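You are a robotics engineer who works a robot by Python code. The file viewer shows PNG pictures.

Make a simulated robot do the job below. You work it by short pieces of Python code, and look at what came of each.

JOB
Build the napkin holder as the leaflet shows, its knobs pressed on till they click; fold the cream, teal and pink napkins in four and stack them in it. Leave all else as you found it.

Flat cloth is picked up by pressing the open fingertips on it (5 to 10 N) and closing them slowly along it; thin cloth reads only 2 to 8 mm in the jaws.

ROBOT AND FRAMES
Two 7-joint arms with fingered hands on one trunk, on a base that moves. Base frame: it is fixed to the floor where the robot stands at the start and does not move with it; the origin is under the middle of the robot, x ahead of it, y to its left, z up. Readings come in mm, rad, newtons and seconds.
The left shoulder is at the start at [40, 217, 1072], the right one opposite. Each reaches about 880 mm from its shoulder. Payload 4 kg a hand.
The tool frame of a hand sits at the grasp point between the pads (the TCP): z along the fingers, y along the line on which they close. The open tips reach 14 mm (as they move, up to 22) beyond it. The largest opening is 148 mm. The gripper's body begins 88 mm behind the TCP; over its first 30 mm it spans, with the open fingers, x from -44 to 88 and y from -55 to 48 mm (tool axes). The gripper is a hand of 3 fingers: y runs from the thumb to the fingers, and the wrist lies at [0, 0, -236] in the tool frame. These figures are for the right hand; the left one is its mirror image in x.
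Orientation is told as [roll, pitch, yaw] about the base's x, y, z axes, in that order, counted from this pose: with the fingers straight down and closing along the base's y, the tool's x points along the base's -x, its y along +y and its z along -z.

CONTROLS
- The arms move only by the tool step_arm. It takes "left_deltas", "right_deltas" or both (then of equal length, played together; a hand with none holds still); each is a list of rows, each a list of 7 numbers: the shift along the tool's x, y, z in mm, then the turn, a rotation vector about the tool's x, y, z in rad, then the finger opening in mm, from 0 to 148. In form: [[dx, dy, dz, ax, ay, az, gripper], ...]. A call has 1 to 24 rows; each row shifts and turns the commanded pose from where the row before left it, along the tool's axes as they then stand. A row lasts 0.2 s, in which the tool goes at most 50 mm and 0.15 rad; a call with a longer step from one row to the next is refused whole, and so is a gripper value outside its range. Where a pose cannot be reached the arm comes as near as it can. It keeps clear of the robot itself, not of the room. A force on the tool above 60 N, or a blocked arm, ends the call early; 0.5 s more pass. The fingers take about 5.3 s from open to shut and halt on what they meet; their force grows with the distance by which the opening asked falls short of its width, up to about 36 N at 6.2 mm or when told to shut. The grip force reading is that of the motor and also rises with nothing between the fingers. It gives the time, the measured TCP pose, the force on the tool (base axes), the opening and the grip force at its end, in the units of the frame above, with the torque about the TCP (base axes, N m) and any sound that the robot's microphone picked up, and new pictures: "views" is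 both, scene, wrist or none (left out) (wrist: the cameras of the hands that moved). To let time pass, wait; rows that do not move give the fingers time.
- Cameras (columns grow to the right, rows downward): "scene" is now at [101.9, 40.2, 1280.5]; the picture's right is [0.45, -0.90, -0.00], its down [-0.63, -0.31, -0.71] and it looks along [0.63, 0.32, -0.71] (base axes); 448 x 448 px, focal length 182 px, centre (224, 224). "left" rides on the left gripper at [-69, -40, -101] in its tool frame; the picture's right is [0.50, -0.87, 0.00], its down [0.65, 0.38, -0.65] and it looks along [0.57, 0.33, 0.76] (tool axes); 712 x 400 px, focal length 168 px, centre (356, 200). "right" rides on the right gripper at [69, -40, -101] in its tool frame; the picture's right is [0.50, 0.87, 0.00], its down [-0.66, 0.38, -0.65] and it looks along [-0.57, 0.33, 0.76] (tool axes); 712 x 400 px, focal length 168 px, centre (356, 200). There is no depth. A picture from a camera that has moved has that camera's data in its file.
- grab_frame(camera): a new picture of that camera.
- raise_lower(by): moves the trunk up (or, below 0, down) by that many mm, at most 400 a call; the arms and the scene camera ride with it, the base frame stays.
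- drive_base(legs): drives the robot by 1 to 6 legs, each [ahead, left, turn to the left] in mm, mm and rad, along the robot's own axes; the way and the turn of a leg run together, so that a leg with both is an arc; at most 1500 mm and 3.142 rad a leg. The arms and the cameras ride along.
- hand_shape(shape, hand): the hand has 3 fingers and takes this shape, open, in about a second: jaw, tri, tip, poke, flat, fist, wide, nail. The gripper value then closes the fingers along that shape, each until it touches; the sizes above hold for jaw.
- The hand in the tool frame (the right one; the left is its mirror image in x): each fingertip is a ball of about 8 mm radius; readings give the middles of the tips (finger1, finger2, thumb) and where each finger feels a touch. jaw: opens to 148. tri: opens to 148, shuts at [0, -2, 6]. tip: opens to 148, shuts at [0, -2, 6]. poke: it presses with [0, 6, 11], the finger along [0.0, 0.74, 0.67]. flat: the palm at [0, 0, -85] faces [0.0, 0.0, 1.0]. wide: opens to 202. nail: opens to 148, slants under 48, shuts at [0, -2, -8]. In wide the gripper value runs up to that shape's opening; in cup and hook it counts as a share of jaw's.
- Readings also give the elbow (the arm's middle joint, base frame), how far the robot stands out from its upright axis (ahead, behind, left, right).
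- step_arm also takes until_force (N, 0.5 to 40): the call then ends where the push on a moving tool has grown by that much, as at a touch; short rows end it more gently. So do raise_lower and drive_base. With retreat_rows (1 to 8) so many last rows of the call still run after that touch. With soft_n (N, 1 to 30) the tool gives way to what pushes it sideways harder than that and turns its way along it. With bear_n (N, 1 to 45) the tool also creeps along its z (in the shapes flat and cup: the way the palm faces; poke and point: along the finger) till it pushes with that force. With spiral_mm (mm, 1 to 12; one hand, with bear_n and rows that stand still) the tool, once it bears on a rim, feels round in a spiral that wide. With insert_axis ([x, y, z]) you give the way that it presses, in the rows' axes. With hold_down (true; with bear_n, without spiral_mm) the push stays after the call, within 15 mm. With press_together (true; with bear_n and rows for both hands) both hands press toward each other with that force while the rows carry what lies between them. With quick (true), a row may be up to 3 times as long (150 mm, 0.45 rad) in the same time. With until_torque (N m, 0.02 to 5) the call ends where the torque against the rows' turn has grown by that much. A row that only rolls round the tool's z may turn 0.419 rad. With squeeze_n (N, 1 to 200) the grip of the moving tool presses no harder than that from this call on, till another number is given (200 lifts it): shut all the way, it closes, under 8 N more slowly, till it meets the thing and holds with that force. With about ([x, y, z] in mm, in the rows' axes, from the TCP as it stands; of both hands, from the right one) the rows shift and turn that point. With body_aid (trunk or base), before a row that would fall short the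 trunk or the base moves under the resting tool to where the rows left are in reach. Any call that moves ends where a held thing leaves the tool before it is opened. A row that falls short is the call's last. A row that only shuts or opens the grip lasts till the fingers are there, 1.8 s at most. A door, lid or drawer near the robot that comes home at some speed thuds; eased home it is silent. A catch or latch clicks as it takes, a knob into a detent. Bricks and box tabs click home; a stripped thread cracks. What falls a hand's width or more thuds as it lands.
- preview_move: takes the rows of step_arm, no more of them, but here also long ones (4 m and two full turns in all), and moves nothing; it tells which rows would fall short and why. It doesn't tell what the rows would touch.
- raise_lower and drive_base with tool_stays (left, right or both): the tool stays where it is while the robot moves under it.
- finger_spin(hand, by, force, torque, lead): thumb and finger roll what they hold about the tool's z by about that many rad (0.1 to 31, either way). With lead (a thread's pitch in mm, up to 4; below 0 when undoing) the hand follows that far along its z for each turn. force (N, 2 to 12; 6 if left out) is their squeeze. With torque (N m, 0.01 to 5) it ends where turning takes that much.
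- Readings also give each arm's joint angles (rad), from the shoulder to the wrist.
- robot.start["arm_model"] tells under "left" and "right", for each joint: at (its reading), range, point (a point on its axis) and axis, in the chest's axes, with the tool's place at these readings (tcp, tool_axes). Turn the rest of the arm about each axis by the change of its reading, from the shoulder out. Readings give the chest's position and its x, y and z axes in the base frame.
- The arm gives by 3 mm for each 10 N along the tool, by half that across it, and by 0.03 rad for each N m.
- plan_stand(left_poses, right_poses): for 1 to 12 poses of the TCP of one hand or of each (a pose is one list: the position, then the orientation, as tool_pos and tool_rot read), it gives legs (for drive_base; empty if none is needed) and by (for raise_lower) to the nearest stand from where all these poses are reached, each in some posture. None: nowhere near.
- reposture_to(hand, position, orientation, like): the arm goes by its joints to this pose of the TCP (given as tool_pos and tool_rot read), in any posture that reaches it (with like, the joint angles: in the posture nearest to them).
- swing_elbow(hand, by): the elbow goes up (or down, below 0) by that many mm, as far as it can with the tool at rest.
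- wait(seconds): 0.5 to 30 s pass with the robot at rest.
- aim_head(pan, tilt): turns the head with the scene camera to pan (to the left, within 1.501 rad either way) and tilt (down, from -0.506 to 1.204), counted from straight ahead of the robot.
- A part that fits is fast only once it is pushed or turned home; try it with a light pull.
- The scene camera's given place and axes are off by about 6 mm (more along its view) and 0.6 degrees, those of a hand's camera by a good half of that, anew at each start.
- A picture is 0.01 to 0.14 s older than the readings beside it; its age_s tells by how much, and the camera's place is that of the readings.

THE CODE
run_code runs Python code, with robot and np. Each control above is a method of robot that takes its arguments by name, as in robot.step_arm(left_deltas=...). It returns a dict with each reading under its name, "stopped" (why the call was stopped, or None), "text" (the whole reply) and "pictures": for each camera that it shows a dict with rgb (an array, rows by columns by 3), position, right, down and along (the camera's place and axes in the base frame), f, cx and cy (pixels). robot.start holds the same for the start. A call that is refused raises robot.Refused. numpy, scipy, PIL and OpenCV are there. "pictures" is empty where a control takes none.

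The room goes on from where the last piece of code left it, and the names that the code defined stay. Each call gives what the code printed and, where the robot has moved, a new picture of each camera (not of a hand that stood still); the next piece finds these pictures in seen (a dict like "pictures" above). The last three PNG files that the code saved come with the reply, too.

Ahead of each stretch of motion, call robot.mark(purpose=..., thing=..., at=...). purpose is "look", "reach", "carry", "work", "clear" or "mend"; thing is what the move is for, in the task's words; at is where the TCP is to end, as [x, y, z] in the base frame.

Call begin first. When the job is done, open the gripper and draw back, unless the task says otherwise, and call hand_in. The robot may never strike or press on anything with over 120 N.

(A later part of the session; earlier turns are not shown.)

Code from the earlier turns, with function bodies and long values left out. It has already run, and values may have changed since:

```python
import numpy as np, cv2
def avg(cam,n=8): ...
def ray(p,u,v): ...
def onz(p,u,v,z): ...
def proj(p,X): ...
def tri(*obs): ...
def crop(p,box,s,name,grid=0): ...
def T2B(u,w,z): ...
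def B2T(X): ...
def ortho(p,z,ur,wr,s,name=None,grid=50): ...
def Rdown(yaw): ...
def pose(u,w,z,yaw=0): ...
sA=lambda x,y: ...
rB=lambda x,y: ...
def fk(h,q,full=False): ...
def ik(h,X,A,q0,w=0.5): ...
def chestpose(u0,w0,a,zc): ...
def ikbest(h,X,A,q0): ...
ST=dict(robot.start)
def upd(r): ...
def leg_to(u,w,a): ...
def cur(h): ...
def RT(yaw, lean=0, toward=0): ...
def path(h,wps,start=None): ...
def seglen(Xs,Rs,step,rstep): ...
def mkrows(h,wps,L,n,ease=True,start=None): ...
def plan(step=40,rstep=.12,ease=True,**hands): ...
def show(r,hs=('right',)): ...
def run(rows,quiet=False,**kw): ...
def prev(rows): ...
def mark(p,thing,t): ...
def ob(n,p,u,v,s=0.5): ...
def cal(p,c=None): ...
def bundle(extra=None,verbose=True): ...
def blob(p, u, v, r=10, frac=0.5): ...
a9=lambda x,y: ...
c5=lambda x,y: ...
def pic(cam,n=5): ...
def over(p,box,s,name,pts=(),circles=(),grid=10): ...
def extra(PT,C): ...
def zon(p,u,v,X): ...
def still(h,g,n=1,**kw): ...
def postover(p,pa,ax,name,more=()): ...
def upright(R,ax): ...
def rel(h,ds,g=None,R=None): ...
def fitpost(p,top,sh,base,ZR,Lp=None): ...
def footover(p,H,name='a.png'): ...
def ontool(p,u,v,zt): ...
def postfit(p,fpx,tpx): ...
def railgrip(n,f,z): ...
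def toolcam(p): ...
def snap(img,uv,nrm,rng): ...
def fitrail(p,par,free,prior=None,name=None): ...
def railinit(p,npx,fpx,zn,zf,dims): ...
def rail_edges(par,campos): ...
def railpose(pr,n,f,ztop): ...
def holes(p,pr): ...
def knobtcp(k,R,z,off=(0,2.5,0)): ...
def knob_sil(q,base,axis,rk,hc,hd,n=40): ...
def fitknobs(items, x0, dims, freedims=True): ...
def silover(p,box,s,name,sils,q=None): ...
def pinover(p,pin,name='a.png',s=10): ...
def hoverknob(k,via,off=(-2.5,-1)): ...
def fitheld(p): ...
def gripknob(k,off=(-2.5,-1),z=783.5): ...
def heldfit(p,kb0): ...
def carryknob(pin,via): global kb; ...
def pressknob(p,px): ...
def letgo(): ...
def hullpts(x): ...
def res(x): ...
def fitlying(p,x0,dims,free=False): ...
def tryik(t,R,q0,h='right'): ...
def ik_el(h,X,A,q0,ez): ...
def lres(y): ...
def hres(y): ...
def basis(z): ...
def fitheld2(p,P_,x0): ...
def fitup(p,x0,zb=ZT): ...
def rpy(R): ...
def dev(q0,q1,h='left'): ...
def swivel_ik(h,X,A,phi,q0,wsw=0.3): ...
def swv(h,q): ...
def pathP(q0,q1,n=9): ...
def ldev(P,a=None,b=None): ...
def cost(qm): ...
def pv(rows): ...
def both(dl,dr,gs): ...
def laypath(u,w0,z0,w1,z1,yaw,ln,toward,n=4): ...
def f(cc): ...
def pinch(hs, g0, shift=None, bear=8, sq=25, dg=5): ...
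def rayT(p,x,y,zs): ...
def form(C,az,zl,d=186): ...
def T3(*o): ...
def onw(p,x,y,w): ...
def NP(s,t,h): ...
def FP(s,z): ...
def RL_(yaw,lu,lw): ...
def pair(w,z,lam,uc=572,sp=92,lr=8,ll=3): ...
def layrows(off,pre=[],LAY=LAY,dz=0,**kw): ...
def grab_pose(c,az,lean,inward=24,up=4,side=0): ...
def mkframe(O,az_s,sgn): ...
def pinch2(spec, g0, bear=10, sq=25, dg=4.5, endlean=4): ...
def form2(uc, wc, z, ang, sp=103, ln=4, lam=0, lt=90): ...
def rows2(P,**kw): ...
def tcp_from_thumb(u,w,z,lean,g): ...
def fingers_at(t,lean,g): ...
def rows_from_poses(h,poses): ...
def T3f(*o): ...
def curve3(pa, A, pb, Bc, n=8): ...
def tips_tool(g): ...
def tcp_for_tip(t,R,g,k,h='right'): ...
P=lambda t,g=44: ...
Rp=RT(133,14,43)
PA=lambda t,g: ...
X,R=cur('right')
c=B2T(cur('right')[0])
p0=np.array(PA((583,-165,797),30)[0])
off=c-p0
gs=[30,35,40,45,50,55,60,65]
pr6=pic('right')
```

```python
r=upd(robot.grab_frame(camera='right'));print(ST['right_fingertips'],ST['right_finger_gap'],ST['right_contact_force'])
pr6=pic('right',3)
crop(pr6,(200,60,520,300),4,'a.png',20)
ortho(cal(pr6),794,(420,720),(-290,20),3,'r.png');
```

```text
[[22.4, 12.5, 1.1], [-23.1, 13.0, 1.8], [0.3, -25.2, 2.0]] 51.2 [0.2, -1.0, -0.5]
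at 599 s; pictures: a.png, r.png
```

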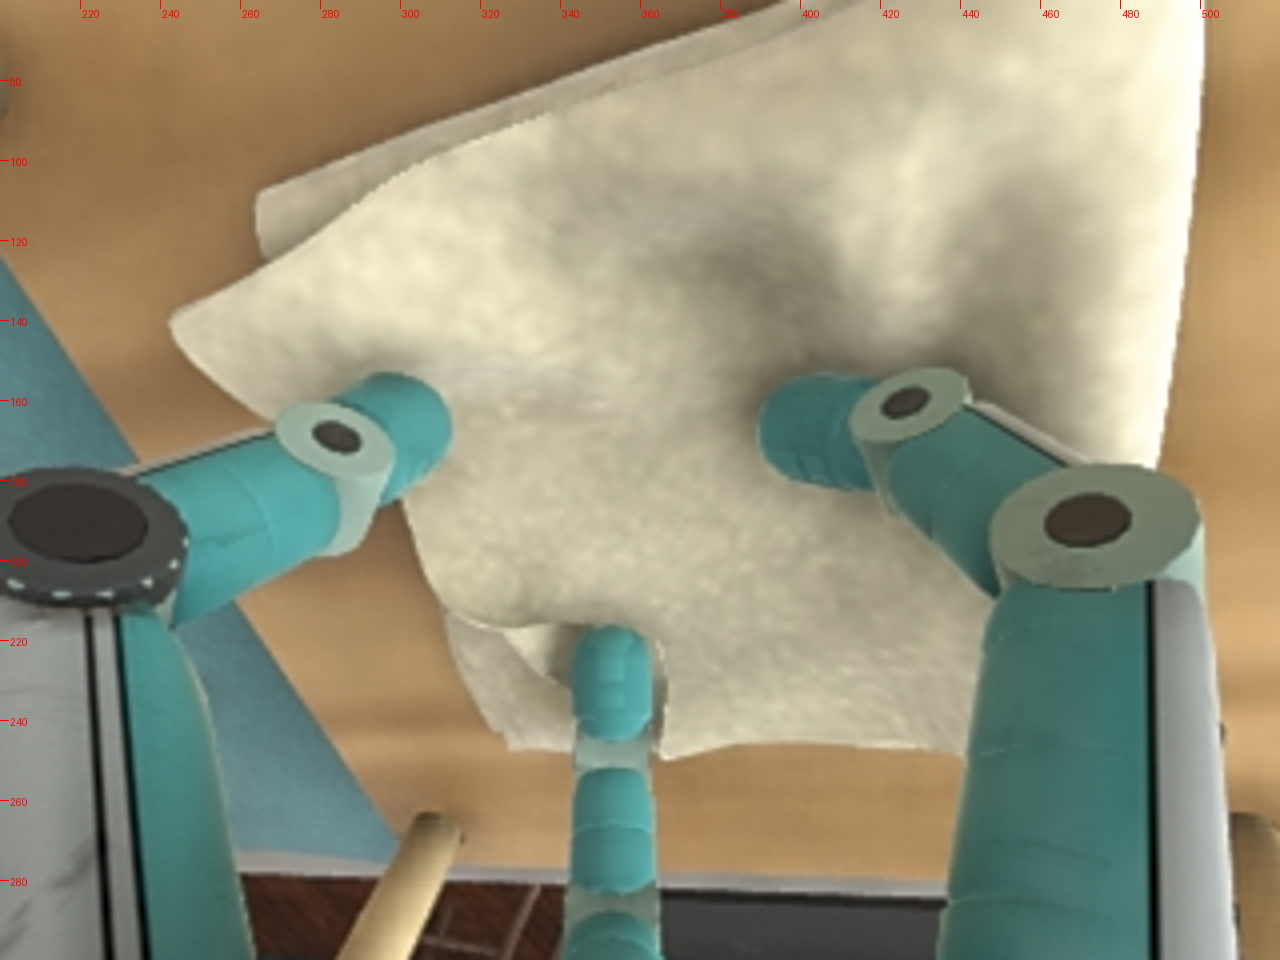

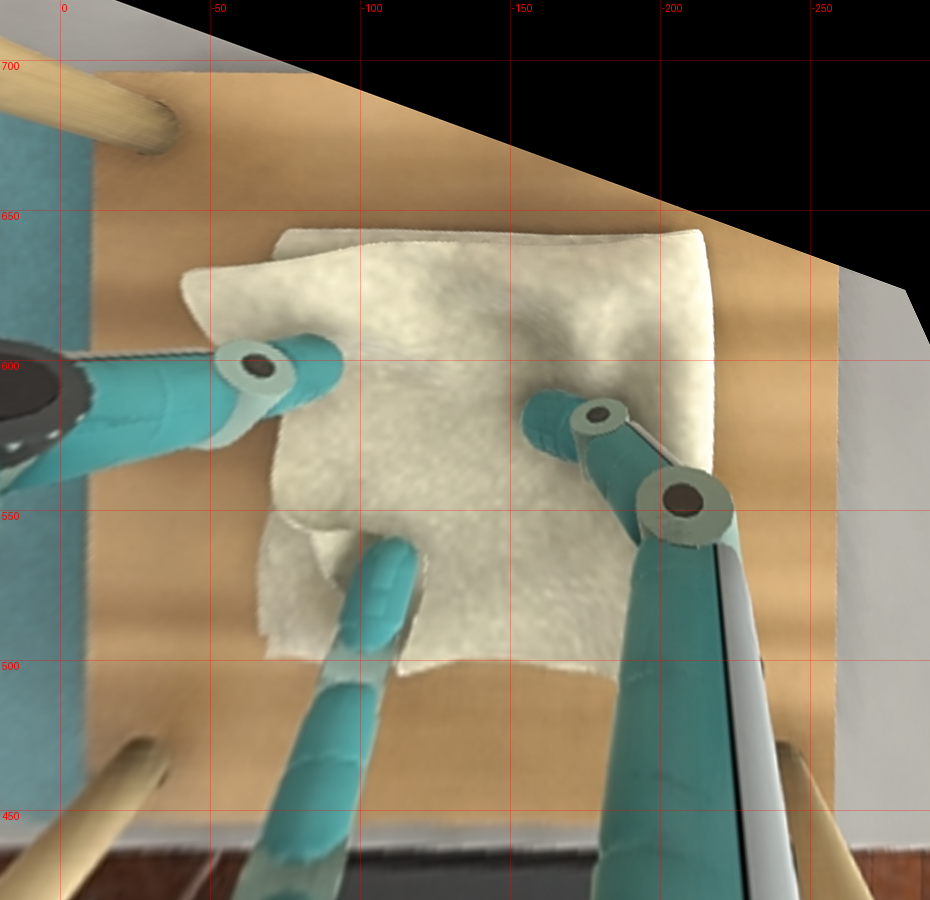

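```python
off=np.array([0,0.4,0.3])
gs=[70,75,80,85,90,95,95,95]
r=run(rows_from_poses('right',[(tuple(np.array(PA((583,-165,797),g)[0])+off),Rp,float(g)) for g in gs]),quiet=True)
c=B2T(cur('right')[0])
mark('clear','cream napkin',(560,-120,930))
r=run(plan(right=[((c[0]-4,c[1]+2,c[2]+25),None,95),((560,-120,930),RT(100,6,43),80)],step=18))
pr6=pic('right',3);ps=pic('scene')
crop(pr6,(200,20,520,260),4,'a.png',20)
ortho(cal(pr6),796,(420,720),(-290,20),3,'r.png');
```

```text
right T [ 559.81 -120.43  928.7 ] rpy [-4.98 -3.61 99.9 ] F [ 0.1  -0.26 -0.9 ] M [0.07, 0.03, 0.0] gap 79.7 gf 0.1 q [1.581, 0.271, -1.772, 1.838, -2.152, 1.548, 0.967]
t 603.4 stopped None ["right joints allow a turn about the tool's z of: [2.618, -4.014]"]
at 603 s; pictures: scene, right, a.png, r.png
```

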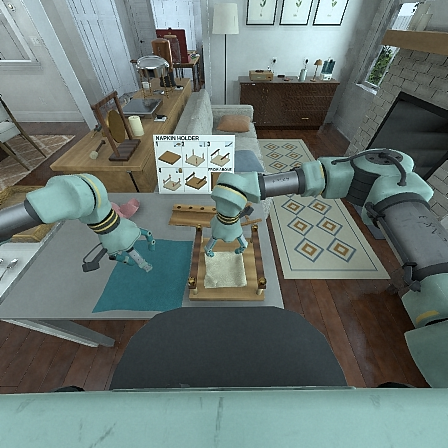

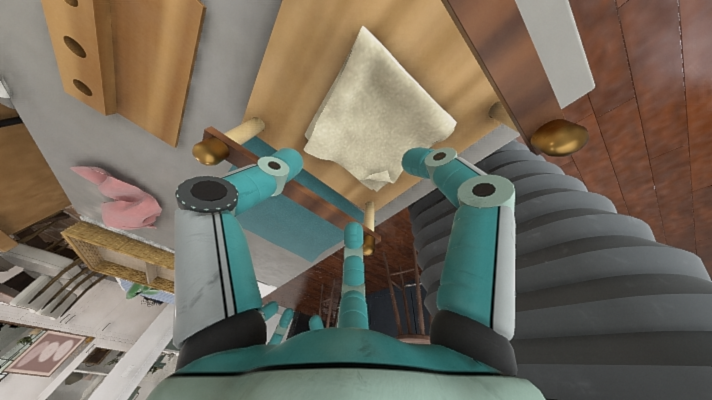

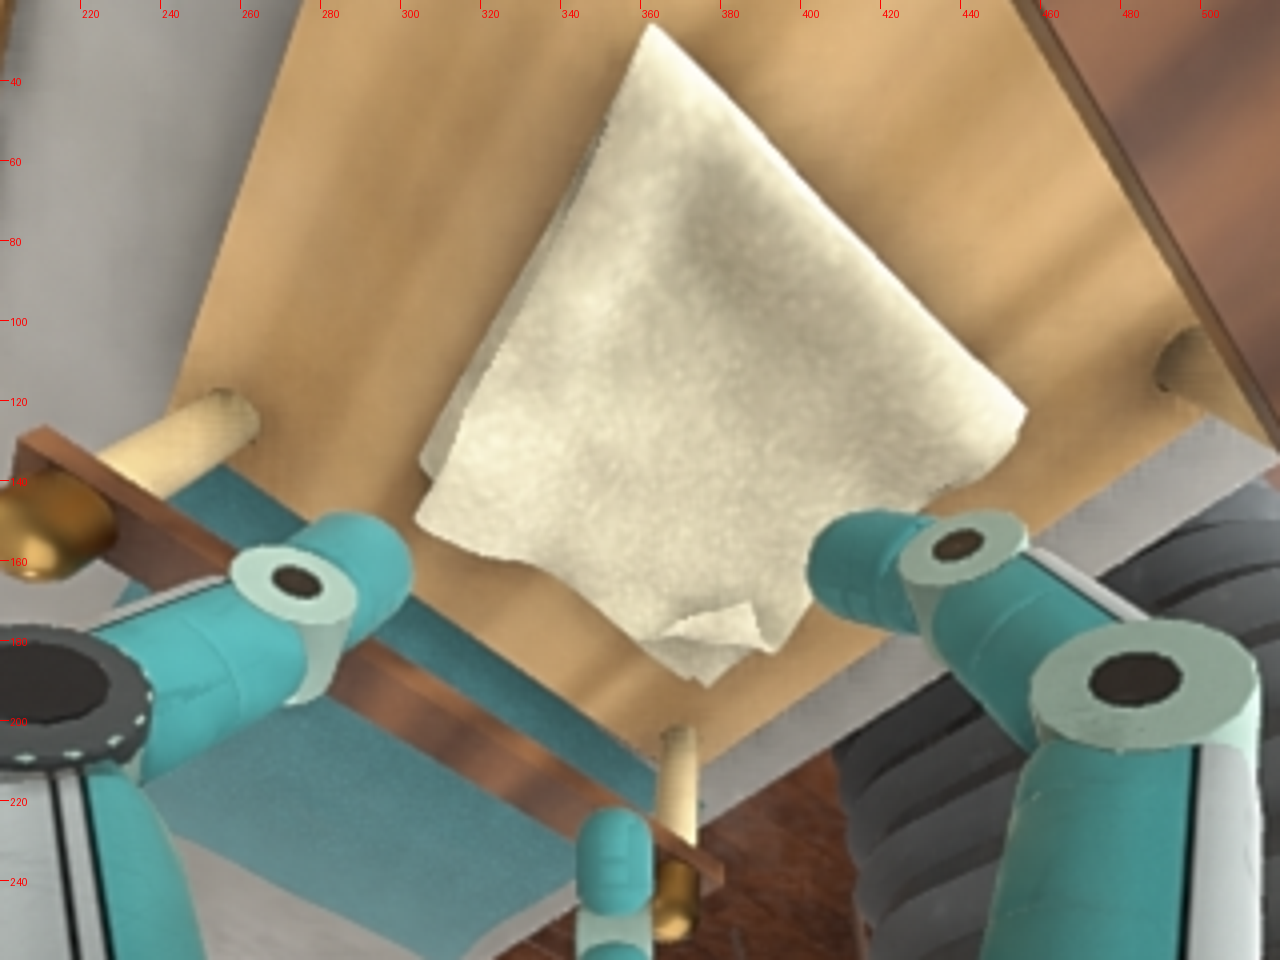

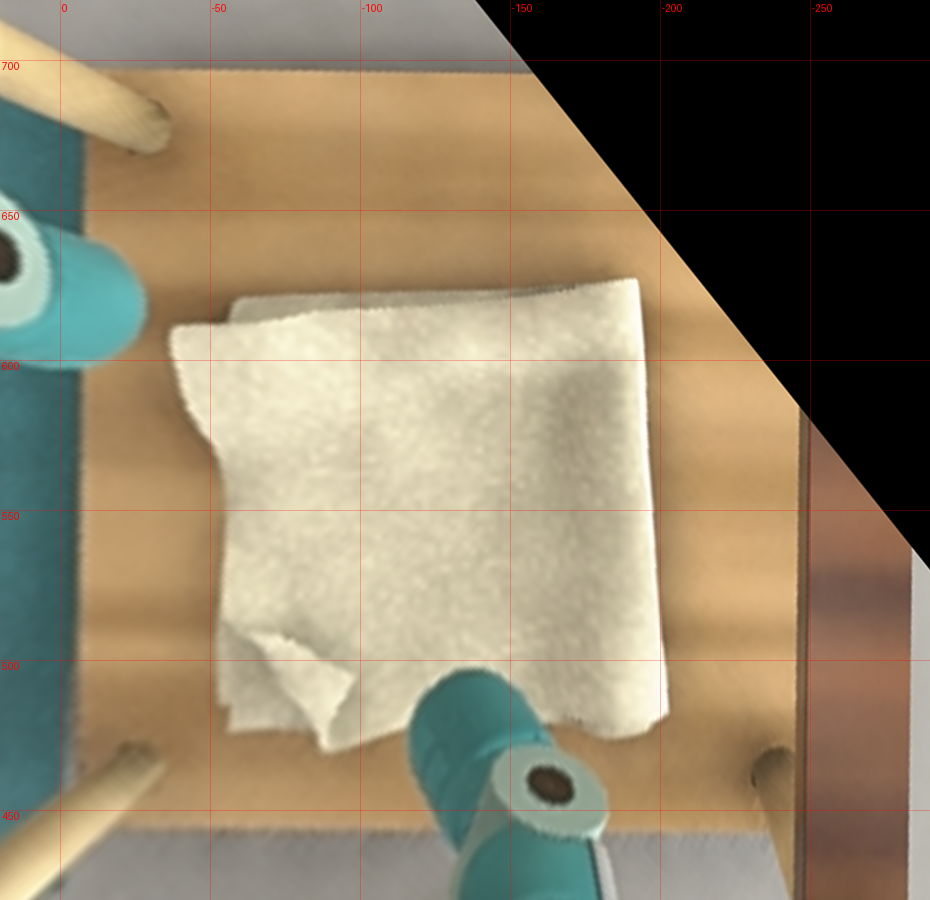

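```python
crop(pr6,(340,150,420,200),14,'a.png',5)
crop(ps,(195,260,235,295),24,'s.png',5)
pl=pic('left');crop(pl,(250,120,370,230),8,'l.png',10)
```

```text
at 603 s; pictures: a.png, s.png, l.png
```

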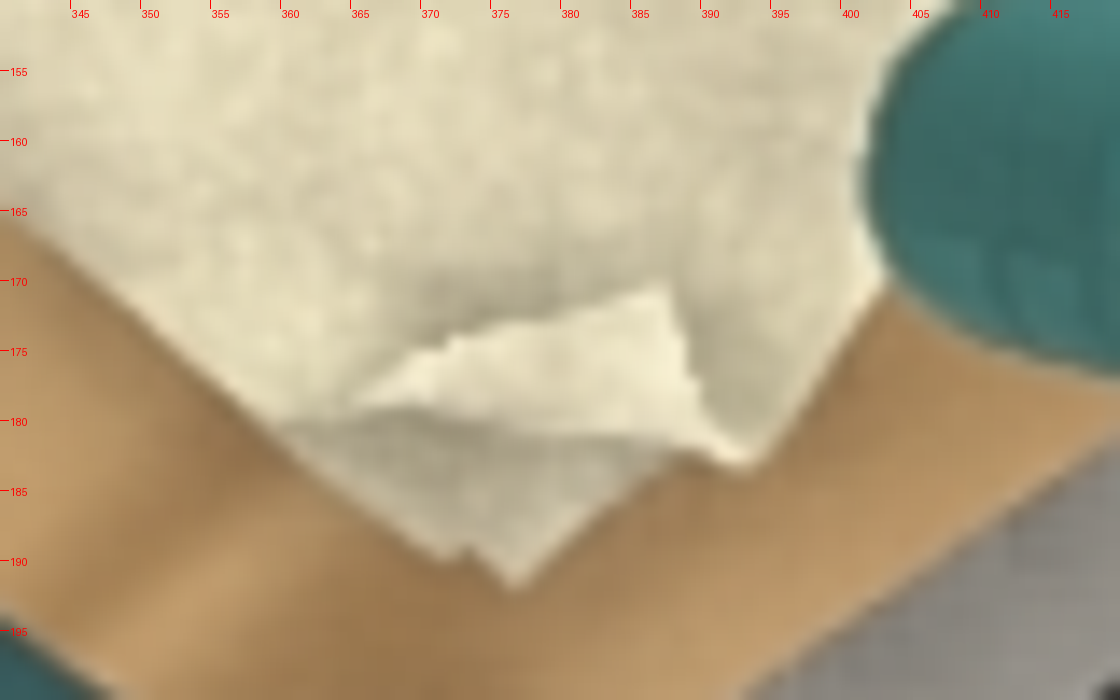

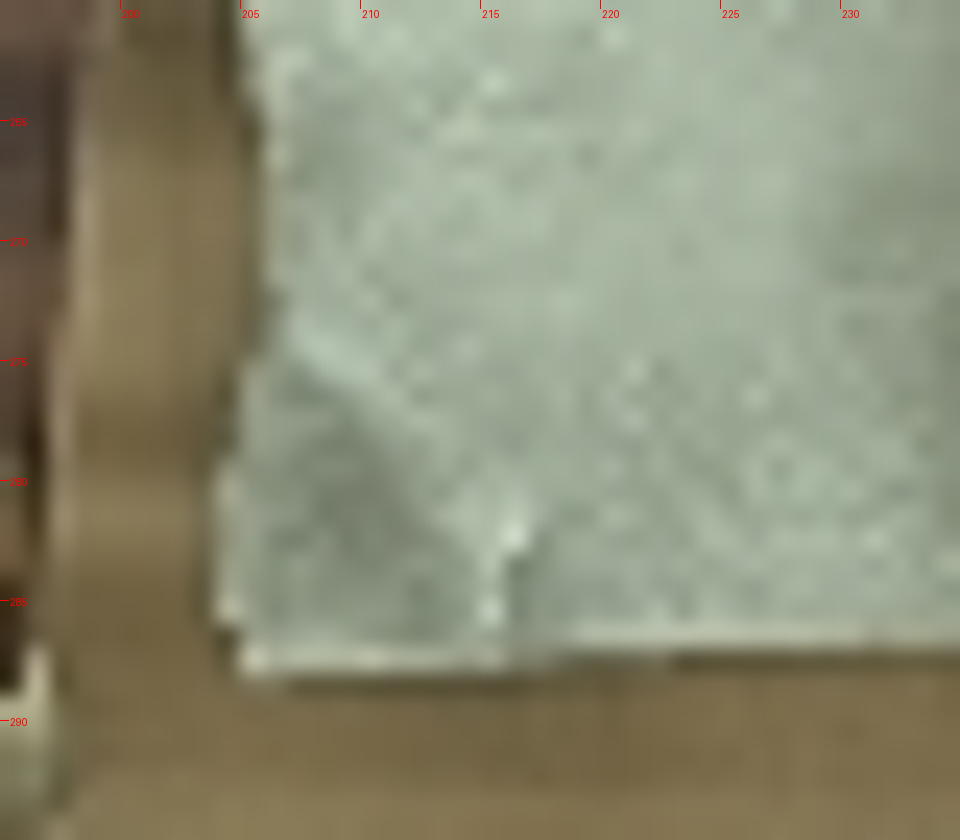

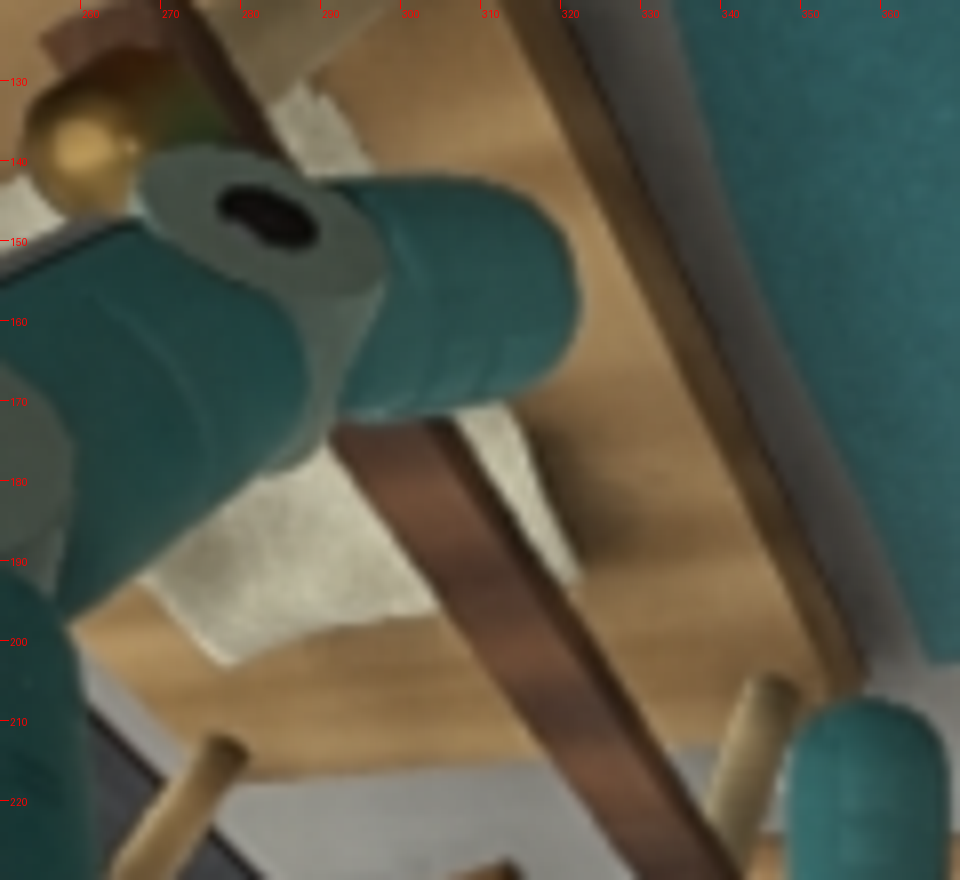

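```python
for s in [(216.7,281.5),(216.7,280),(217,279)]: print(T3f((pr6,387.5,170),(ps,*s)))
print(T3f((pr6,393,183.5),(ps,215.5,285.5)))
print(T3f((pr6,377,192),(ps,205,288)))
print(rayT(pr6,387.5,170,[795,800,805,810,815]))
print(T3f((pr6,304,150),(pl,322.5,192)))
```

```text
(array([495.8, -97.7, 797.2]), [1.7, 1.7])
(array([498.6, -98.8, 802.6]), [2.8, 2.8])
(array([ 500.4, -100.2,  806.5]), [3.0, 3.0])
(array([476.9, -92.9, 808.4]), [0.2, 0.2])
(array([474.5, -55. , 793.4]), [0.1, 0.1])
[array([494., -99., 795.]), array([ 497., -101.,  800.]), array([ 499., -103.,  805.]), array([ 501., -105.,  810.]), array([ 504., -107.,  815.])]
(array([609.3, -47. , 809.2]), [0.6, 0.6])
at 603 s; pictures: none, as the robot has not moved
```

```python
Rk=RT(135,24,112)
P=lambda t,g=44:(tcp_for_tip(t,Rk,g,0),Rk,float(g))
print(P((507,-115,797))[0],[ (np.array(P((507,-115,797))[0])+B2T(Rk@v)).round() for v in tips_tool(44)])
mark('mend','cream napkin',P((533,-128,797))[0])
rows=plan(right=[P((515,-120,850)),P((507,-116,818)),P((507,-116,806))],step=18);print(len(rows['right_deltas']))
r=run(rows,quiet=True)
r=run(plan(right=[P((507,-116,797))],step=3,ease=False),until_force=3)
pr6=pic('right',3)
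crop(pr6,(300,100,460,230),8,'a.png',10)
ortho(cal(pr6),796,(420,720),(-290,20),3,'r.png');
```

```text
(np.float64(501.0826421656364), np.float64(-90.6424954435301), np.float64(814.6097411652539)) [array([ 507., -115.,  797.]), array([472., -82., 816.]), array([522., -68., 814.])]
9
right T [501.6 -92.3 815.1] rpy [ -9.91 -22.   136.63] F [-0.07 -0.41  0.9 ] M [0.05, 0.01, 0.02] gap 44.8 gf 0.1 q [1.257, 0.367, -1.77, 1.772, -2.019, 1.133, 0.3]
t 606.8 stopped None ["right joints allow a turn about the tool's z of: [3.316, -3.316]"]
at 607 s; pictures: scene, right, a.png, r.png
```

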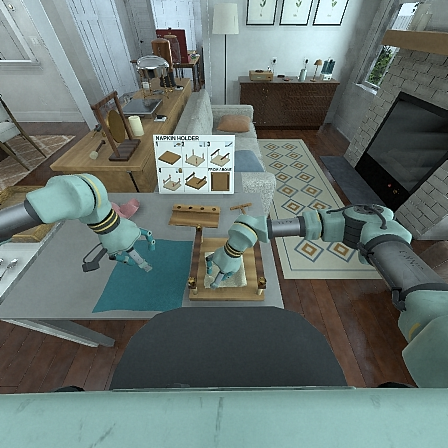

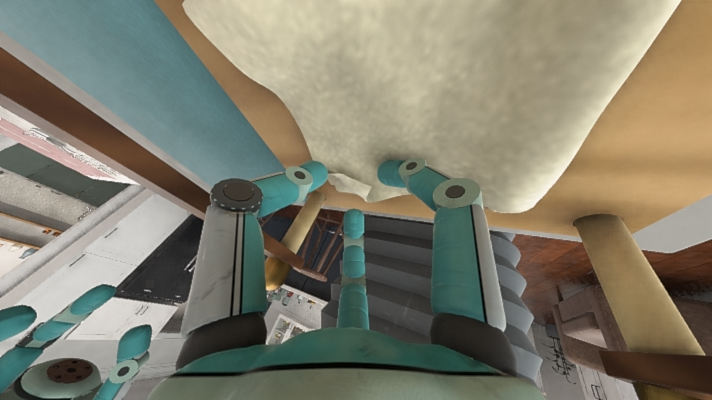

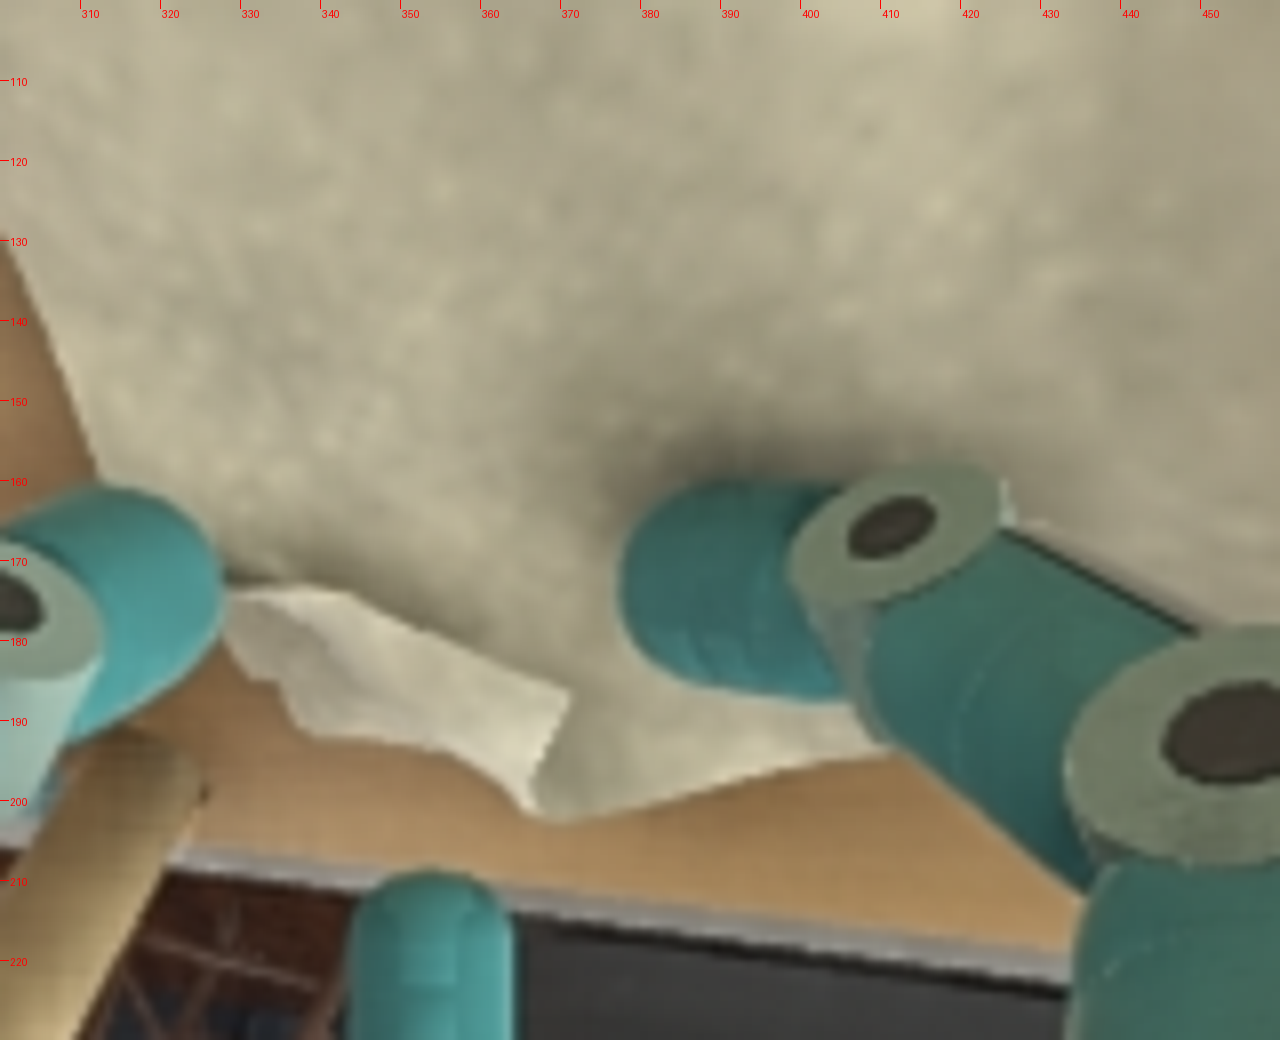

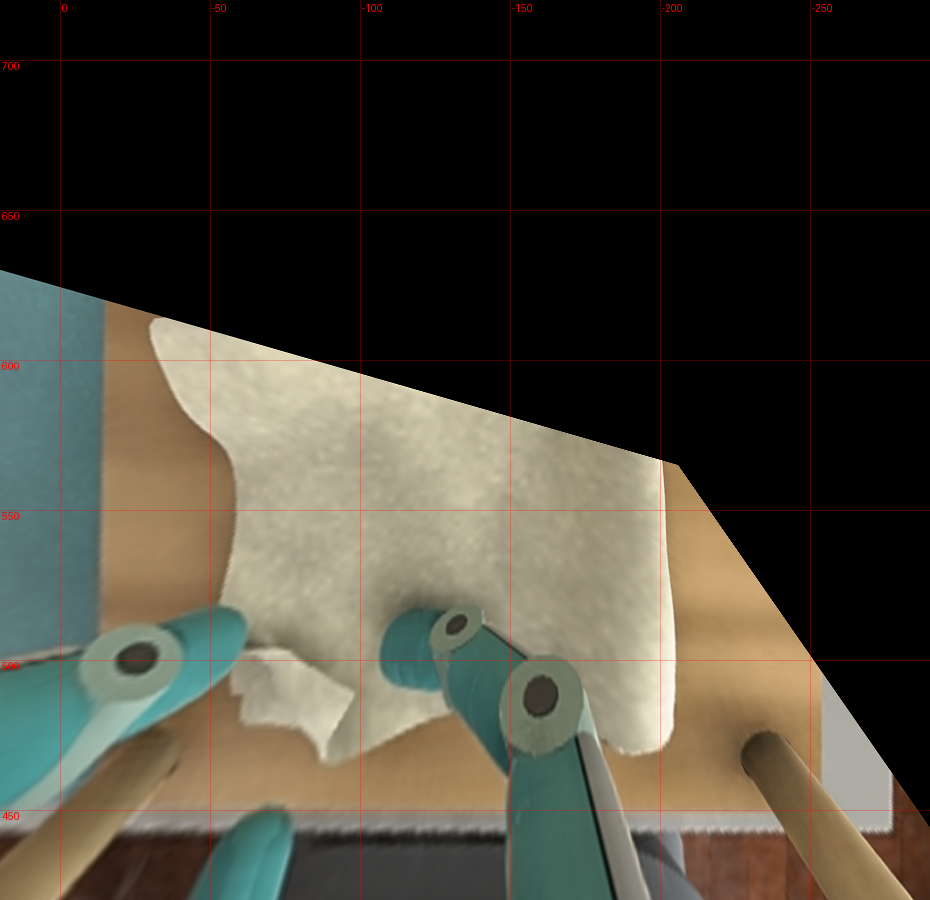

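```python
r=run(rows_from_poses('right',[P(t) for t in [(507,-116,796),(512,-118,796),(518,-121,796),(525,-124,796),(531,-127,796),(534,-128,796),(534,-128,799),(534,-128,801.5)]]))
pr7=pic('right',3)
crop(pr7,(300,100,460,230),8,'a.png',10)
ortho(cal(pr7),796,(420,720),(-290,20),3,'r.png');
X,R=cur('right');print(B2T(X+R@np.array(ST['right_fingertips'][0])))
```

```text
right T [ 527.98 -103.61  818.4 ] rpy [ -9.8  -22.   137.03] F [-0.09  0.04 -1.  ] M [0.07, 0.06, 0.02] gap 45.1 gf 0.1 q [1.274, 0.375, -1.758, 1.689, -1.936, 1.147, 0.171]
t 609.0 stopped None ["right joints allow a turn about the tool's z of: [3.491, -3.142]"]
[ 536.05 -129.64  798.99]
at 609 s; pictures: scene, right, a.png, r.png
```

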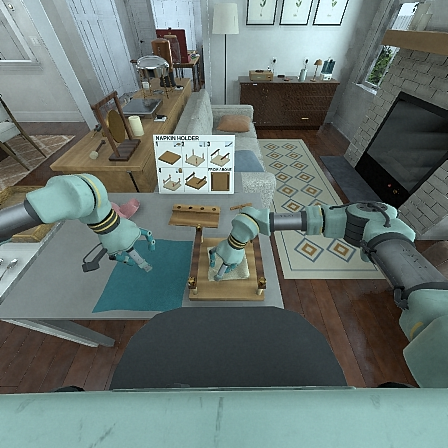

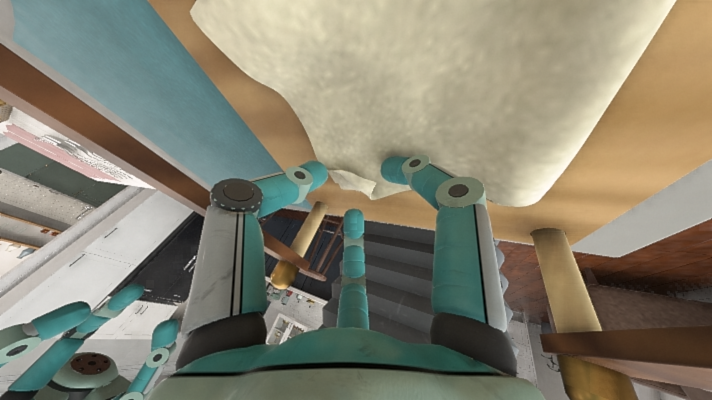

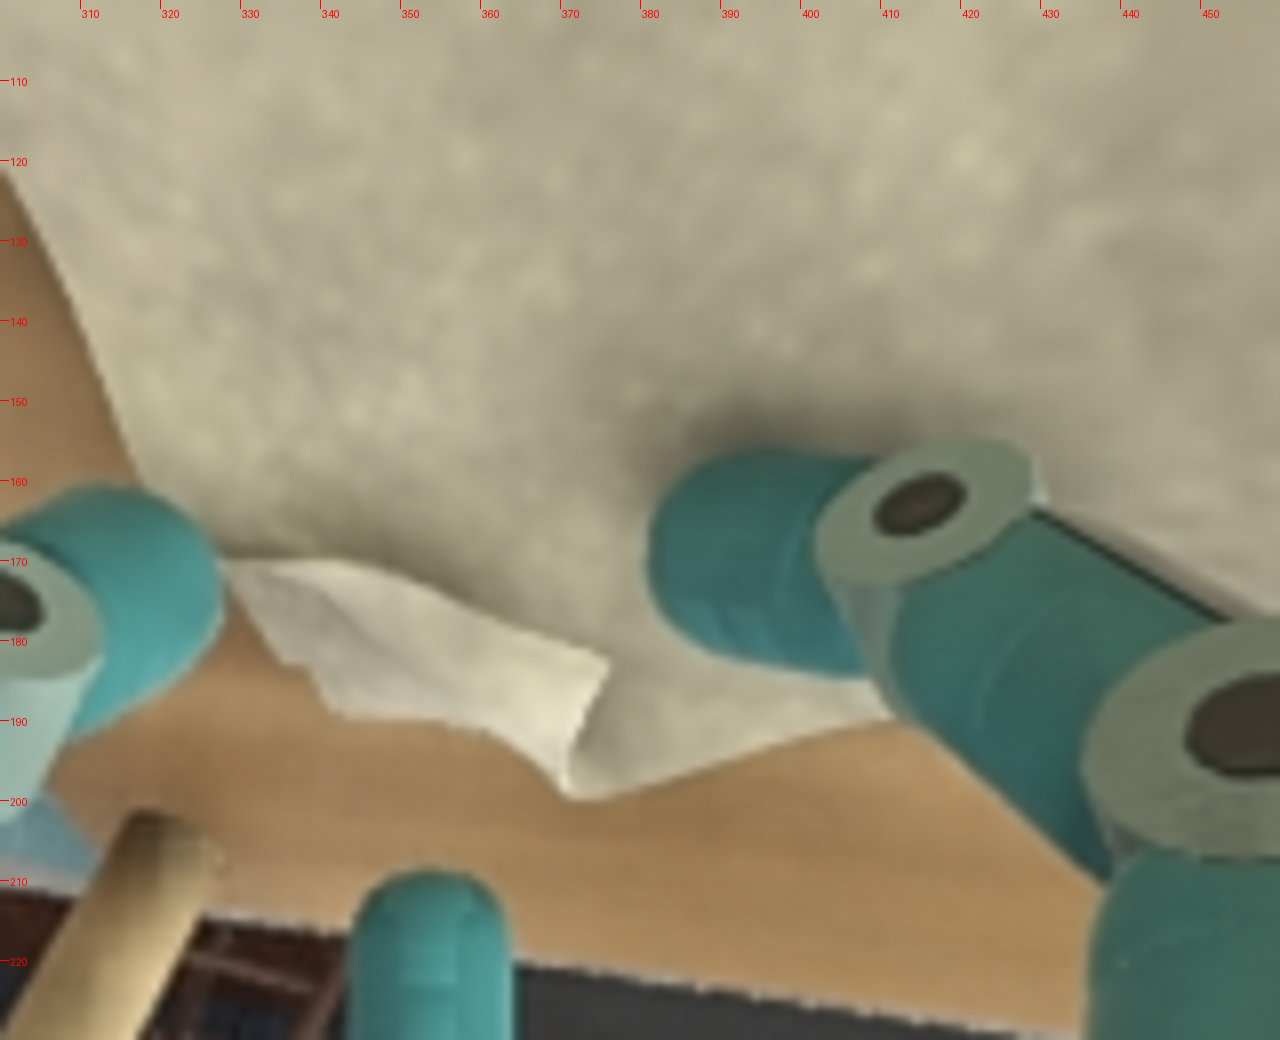

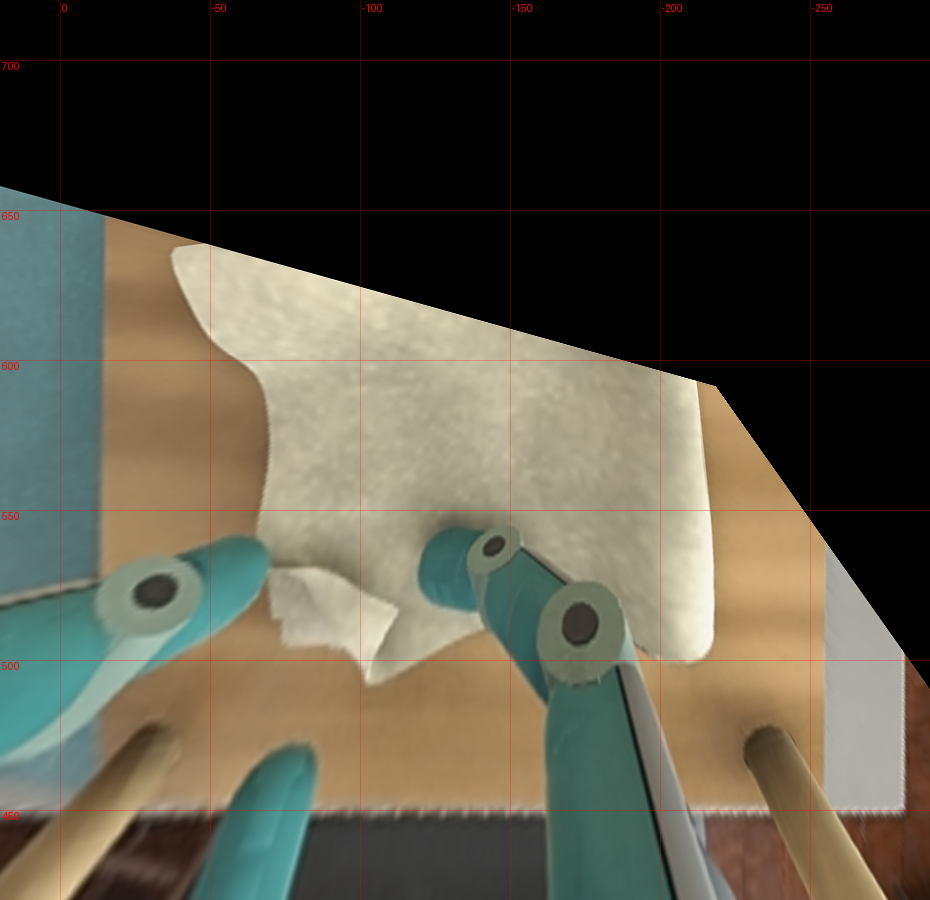

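```python
r=run(rows_from_poses('right',[P(t) for t in [(531,-125,802),(528,-122,802),(525,-119,802)]]))
pr8=pic('right',3)
crop(pr8,(300,100,460,230),8,'a.png',10)
X,R=cur('right');print(B2T(X+R@np.array(ST['right_fingertips'][0])))
print(rayT(pr7,376,183,[796,800,804]))
```

```text
right T [518.71 -94.8  819.8 ] rpy [ -9.91 -21.89 137.09] F [ 0.26 -0.66 -1.1 ] M [0.16, 0.14, 0.01] gap 45.1 gf 0.0 q [1.286, 0.36, -1.778, 1.716, -1.946, 1.126, 0.227]
t 610.3 stopped None ["right joints allow a turn about the tool's z of: [3.316, -3.316]"]
[ 524.59 -119.39  801.92]
[array([ 516., -113.,  796.]), array([ 521., -115.,  800.]), array([ 525., -117.,  804.])]
at 610 s; pictures: scene, right, a.png
```

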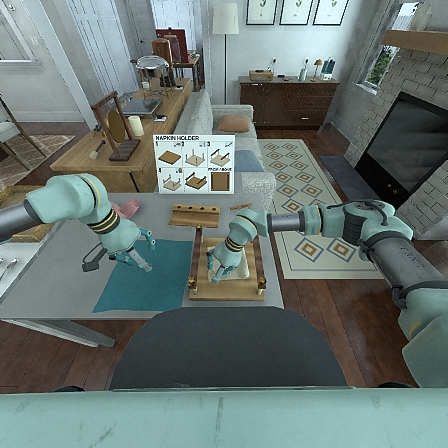

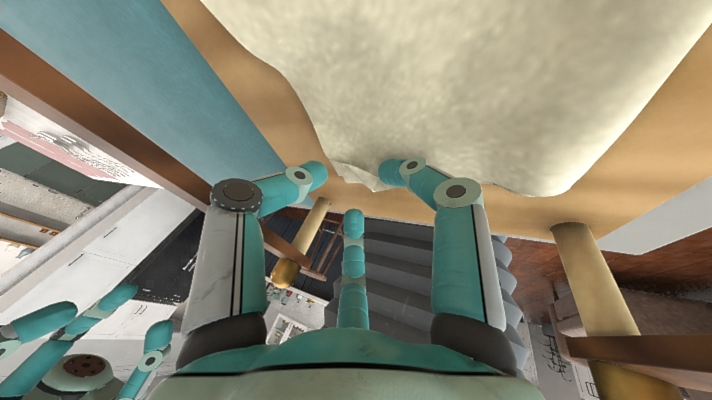

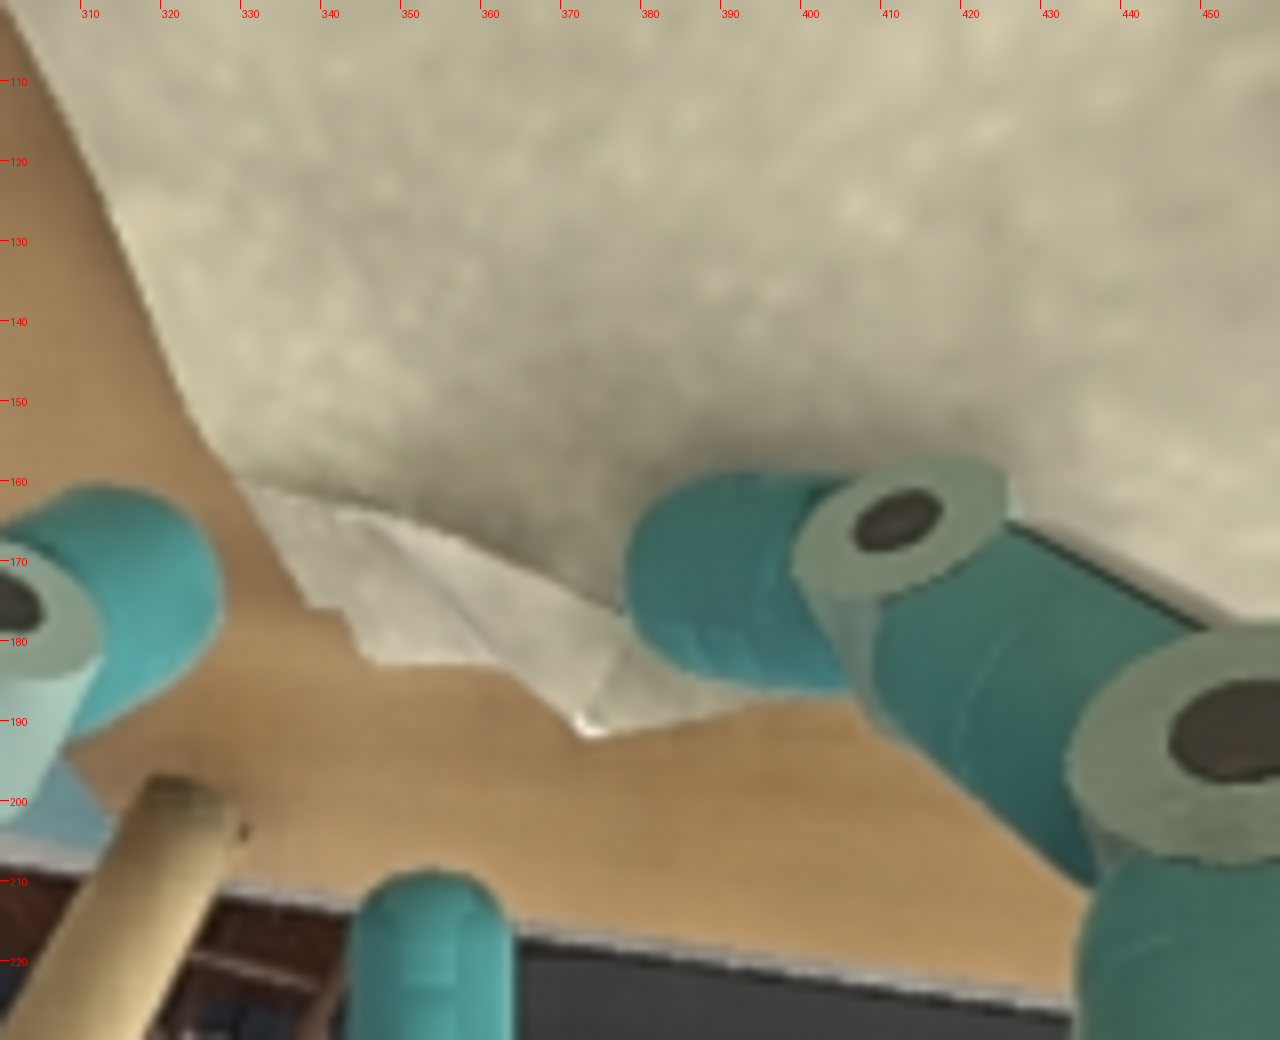

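```python
r=run(rows_from_poses('right',[P(t) for t in [(523,-117,804),(520.5,-114.5,807.5),(518,-112,811),(515,-109,814)]]))
pr8=pic('right',3)
crop(pr8,(300,100,460,230),8,'a.png',10)
```

```text
right T [509.59 -84.65 831.9 ] rpy [ -9.8  -22.   136.97] F [ 0.95 -0.08 -1.2 ] M [0.03, 0.2, 0.07] gap 45.1 gf 0.1 q [1.304, 0.344, -1.773, 1.756, -1.967, 1.141, 0.286]
t 611.5 stopped None ["right joints allow a turn about the tool's z of: [3.316, -3.316]"]
at 611 s; pictures: scene, right, a.png
```

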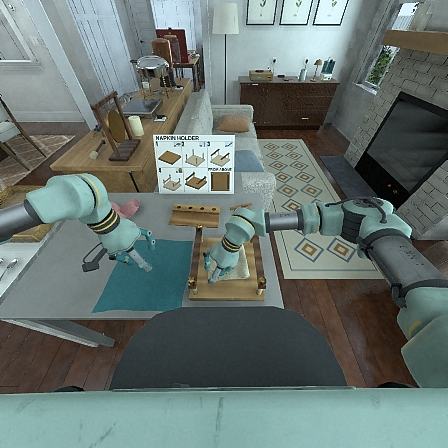

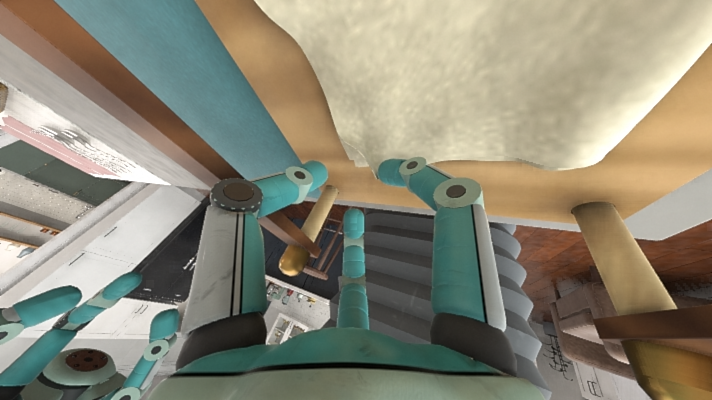

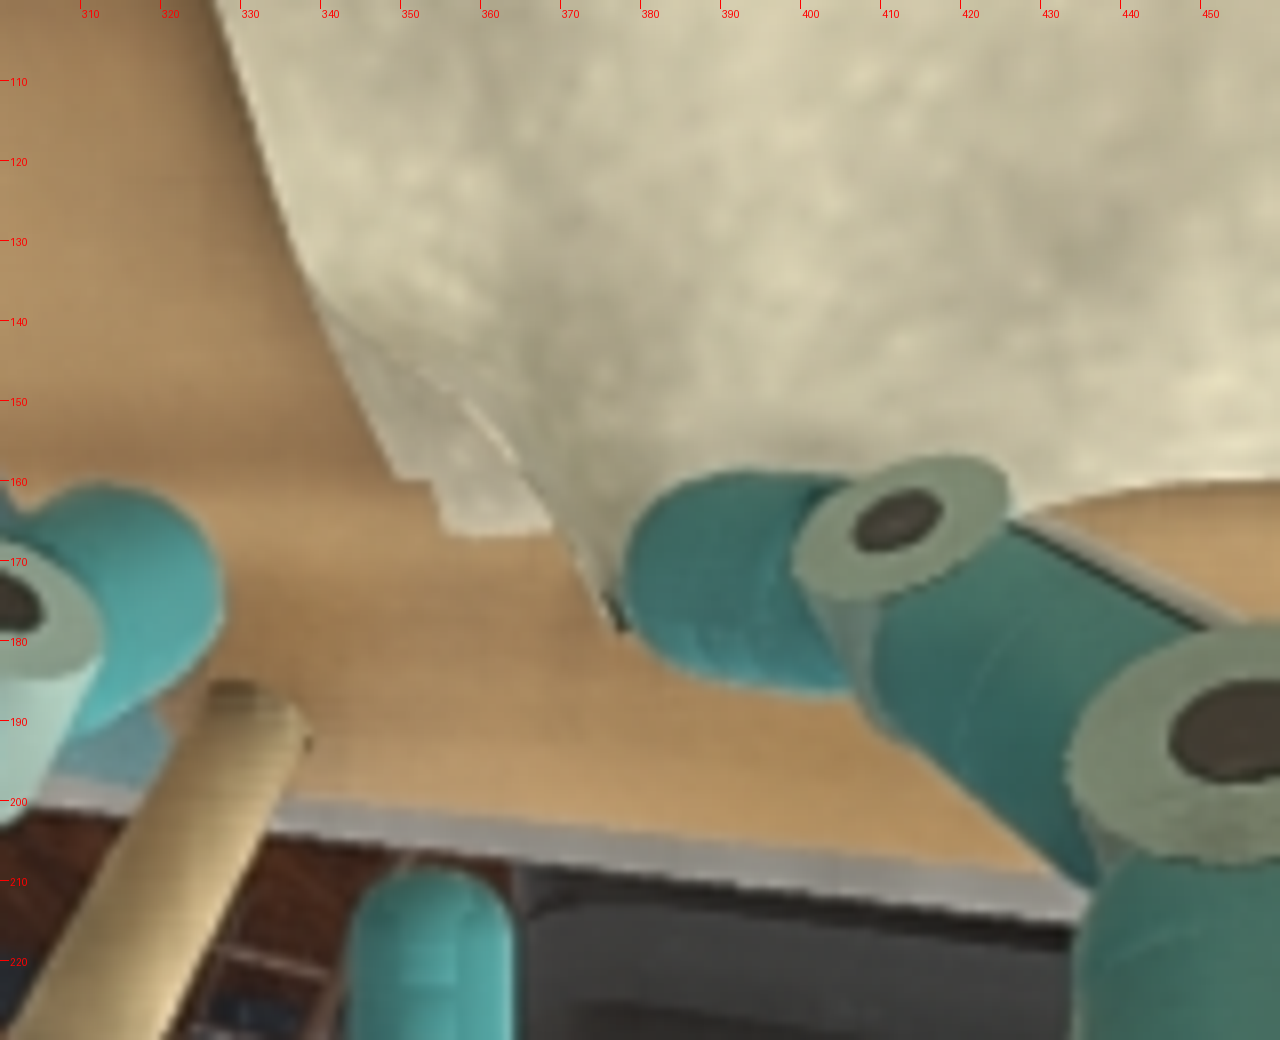

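```python
r=run(rows_from_poses('right',[P(t,g) for t,g in [((513,-106,815),39),((511,-102,815.5),34),((509,-98,815),29),((506,-94,814),24),((504,-90,812),19),((501,-86,810),16),((499,-83,810),16)]]),until_force=4)
pr8=pic('right',3)
crop(pr8,(300,100,460,230),8,'a.png',10)
c=B2T(cur('right')[0])
mark('clear','cream napkin',(530,-90,940))
r=run(plan(right=[((c[0]-2,c[1],c[2]+30),None,16),((520,-80,940),RT(100,8,112),58)],step=20))
pr6=pic('right',3);ps=pic('scene')
crop(pr6,(200,20,520,260),4,'b.png',20)
ortho(cal(pr6),796,(420,720),(-290,20),3,'r.png');
```

```text
right T [495.93 -70.89 821.7 ] rpy [-10.03 -22.17 136.68] F [ 0.3  -0.57 -0.7 ] M [0.13, 0.11, 0.03] gap 15.0 gf 0.0 q [1.274, 0.316, -1.78, 1.77, -2.019, 1.126, 0.354]
t 613.4 stopped None ["right joints allow a turn about the tool's z of: [3.316, -3.491]"]
right T [519.83 -79.38 940.3 ] rpy [ 1.78 -7.79 99.79] F [ 0.01 -0.22 -0.8 ] M [0.07, 0.01, 0.0] gap 57.3 gf 0.1 q [1.564, 0.202, -1.71, 1.819, -2.025, 1.552, 0.983]
t 615.6 stopped None ["right joints allow a turn about the tool's z of: [2.618, -4.014]"]
at 616 s; pictures: scene, right, a.png, b.png, r.png
```

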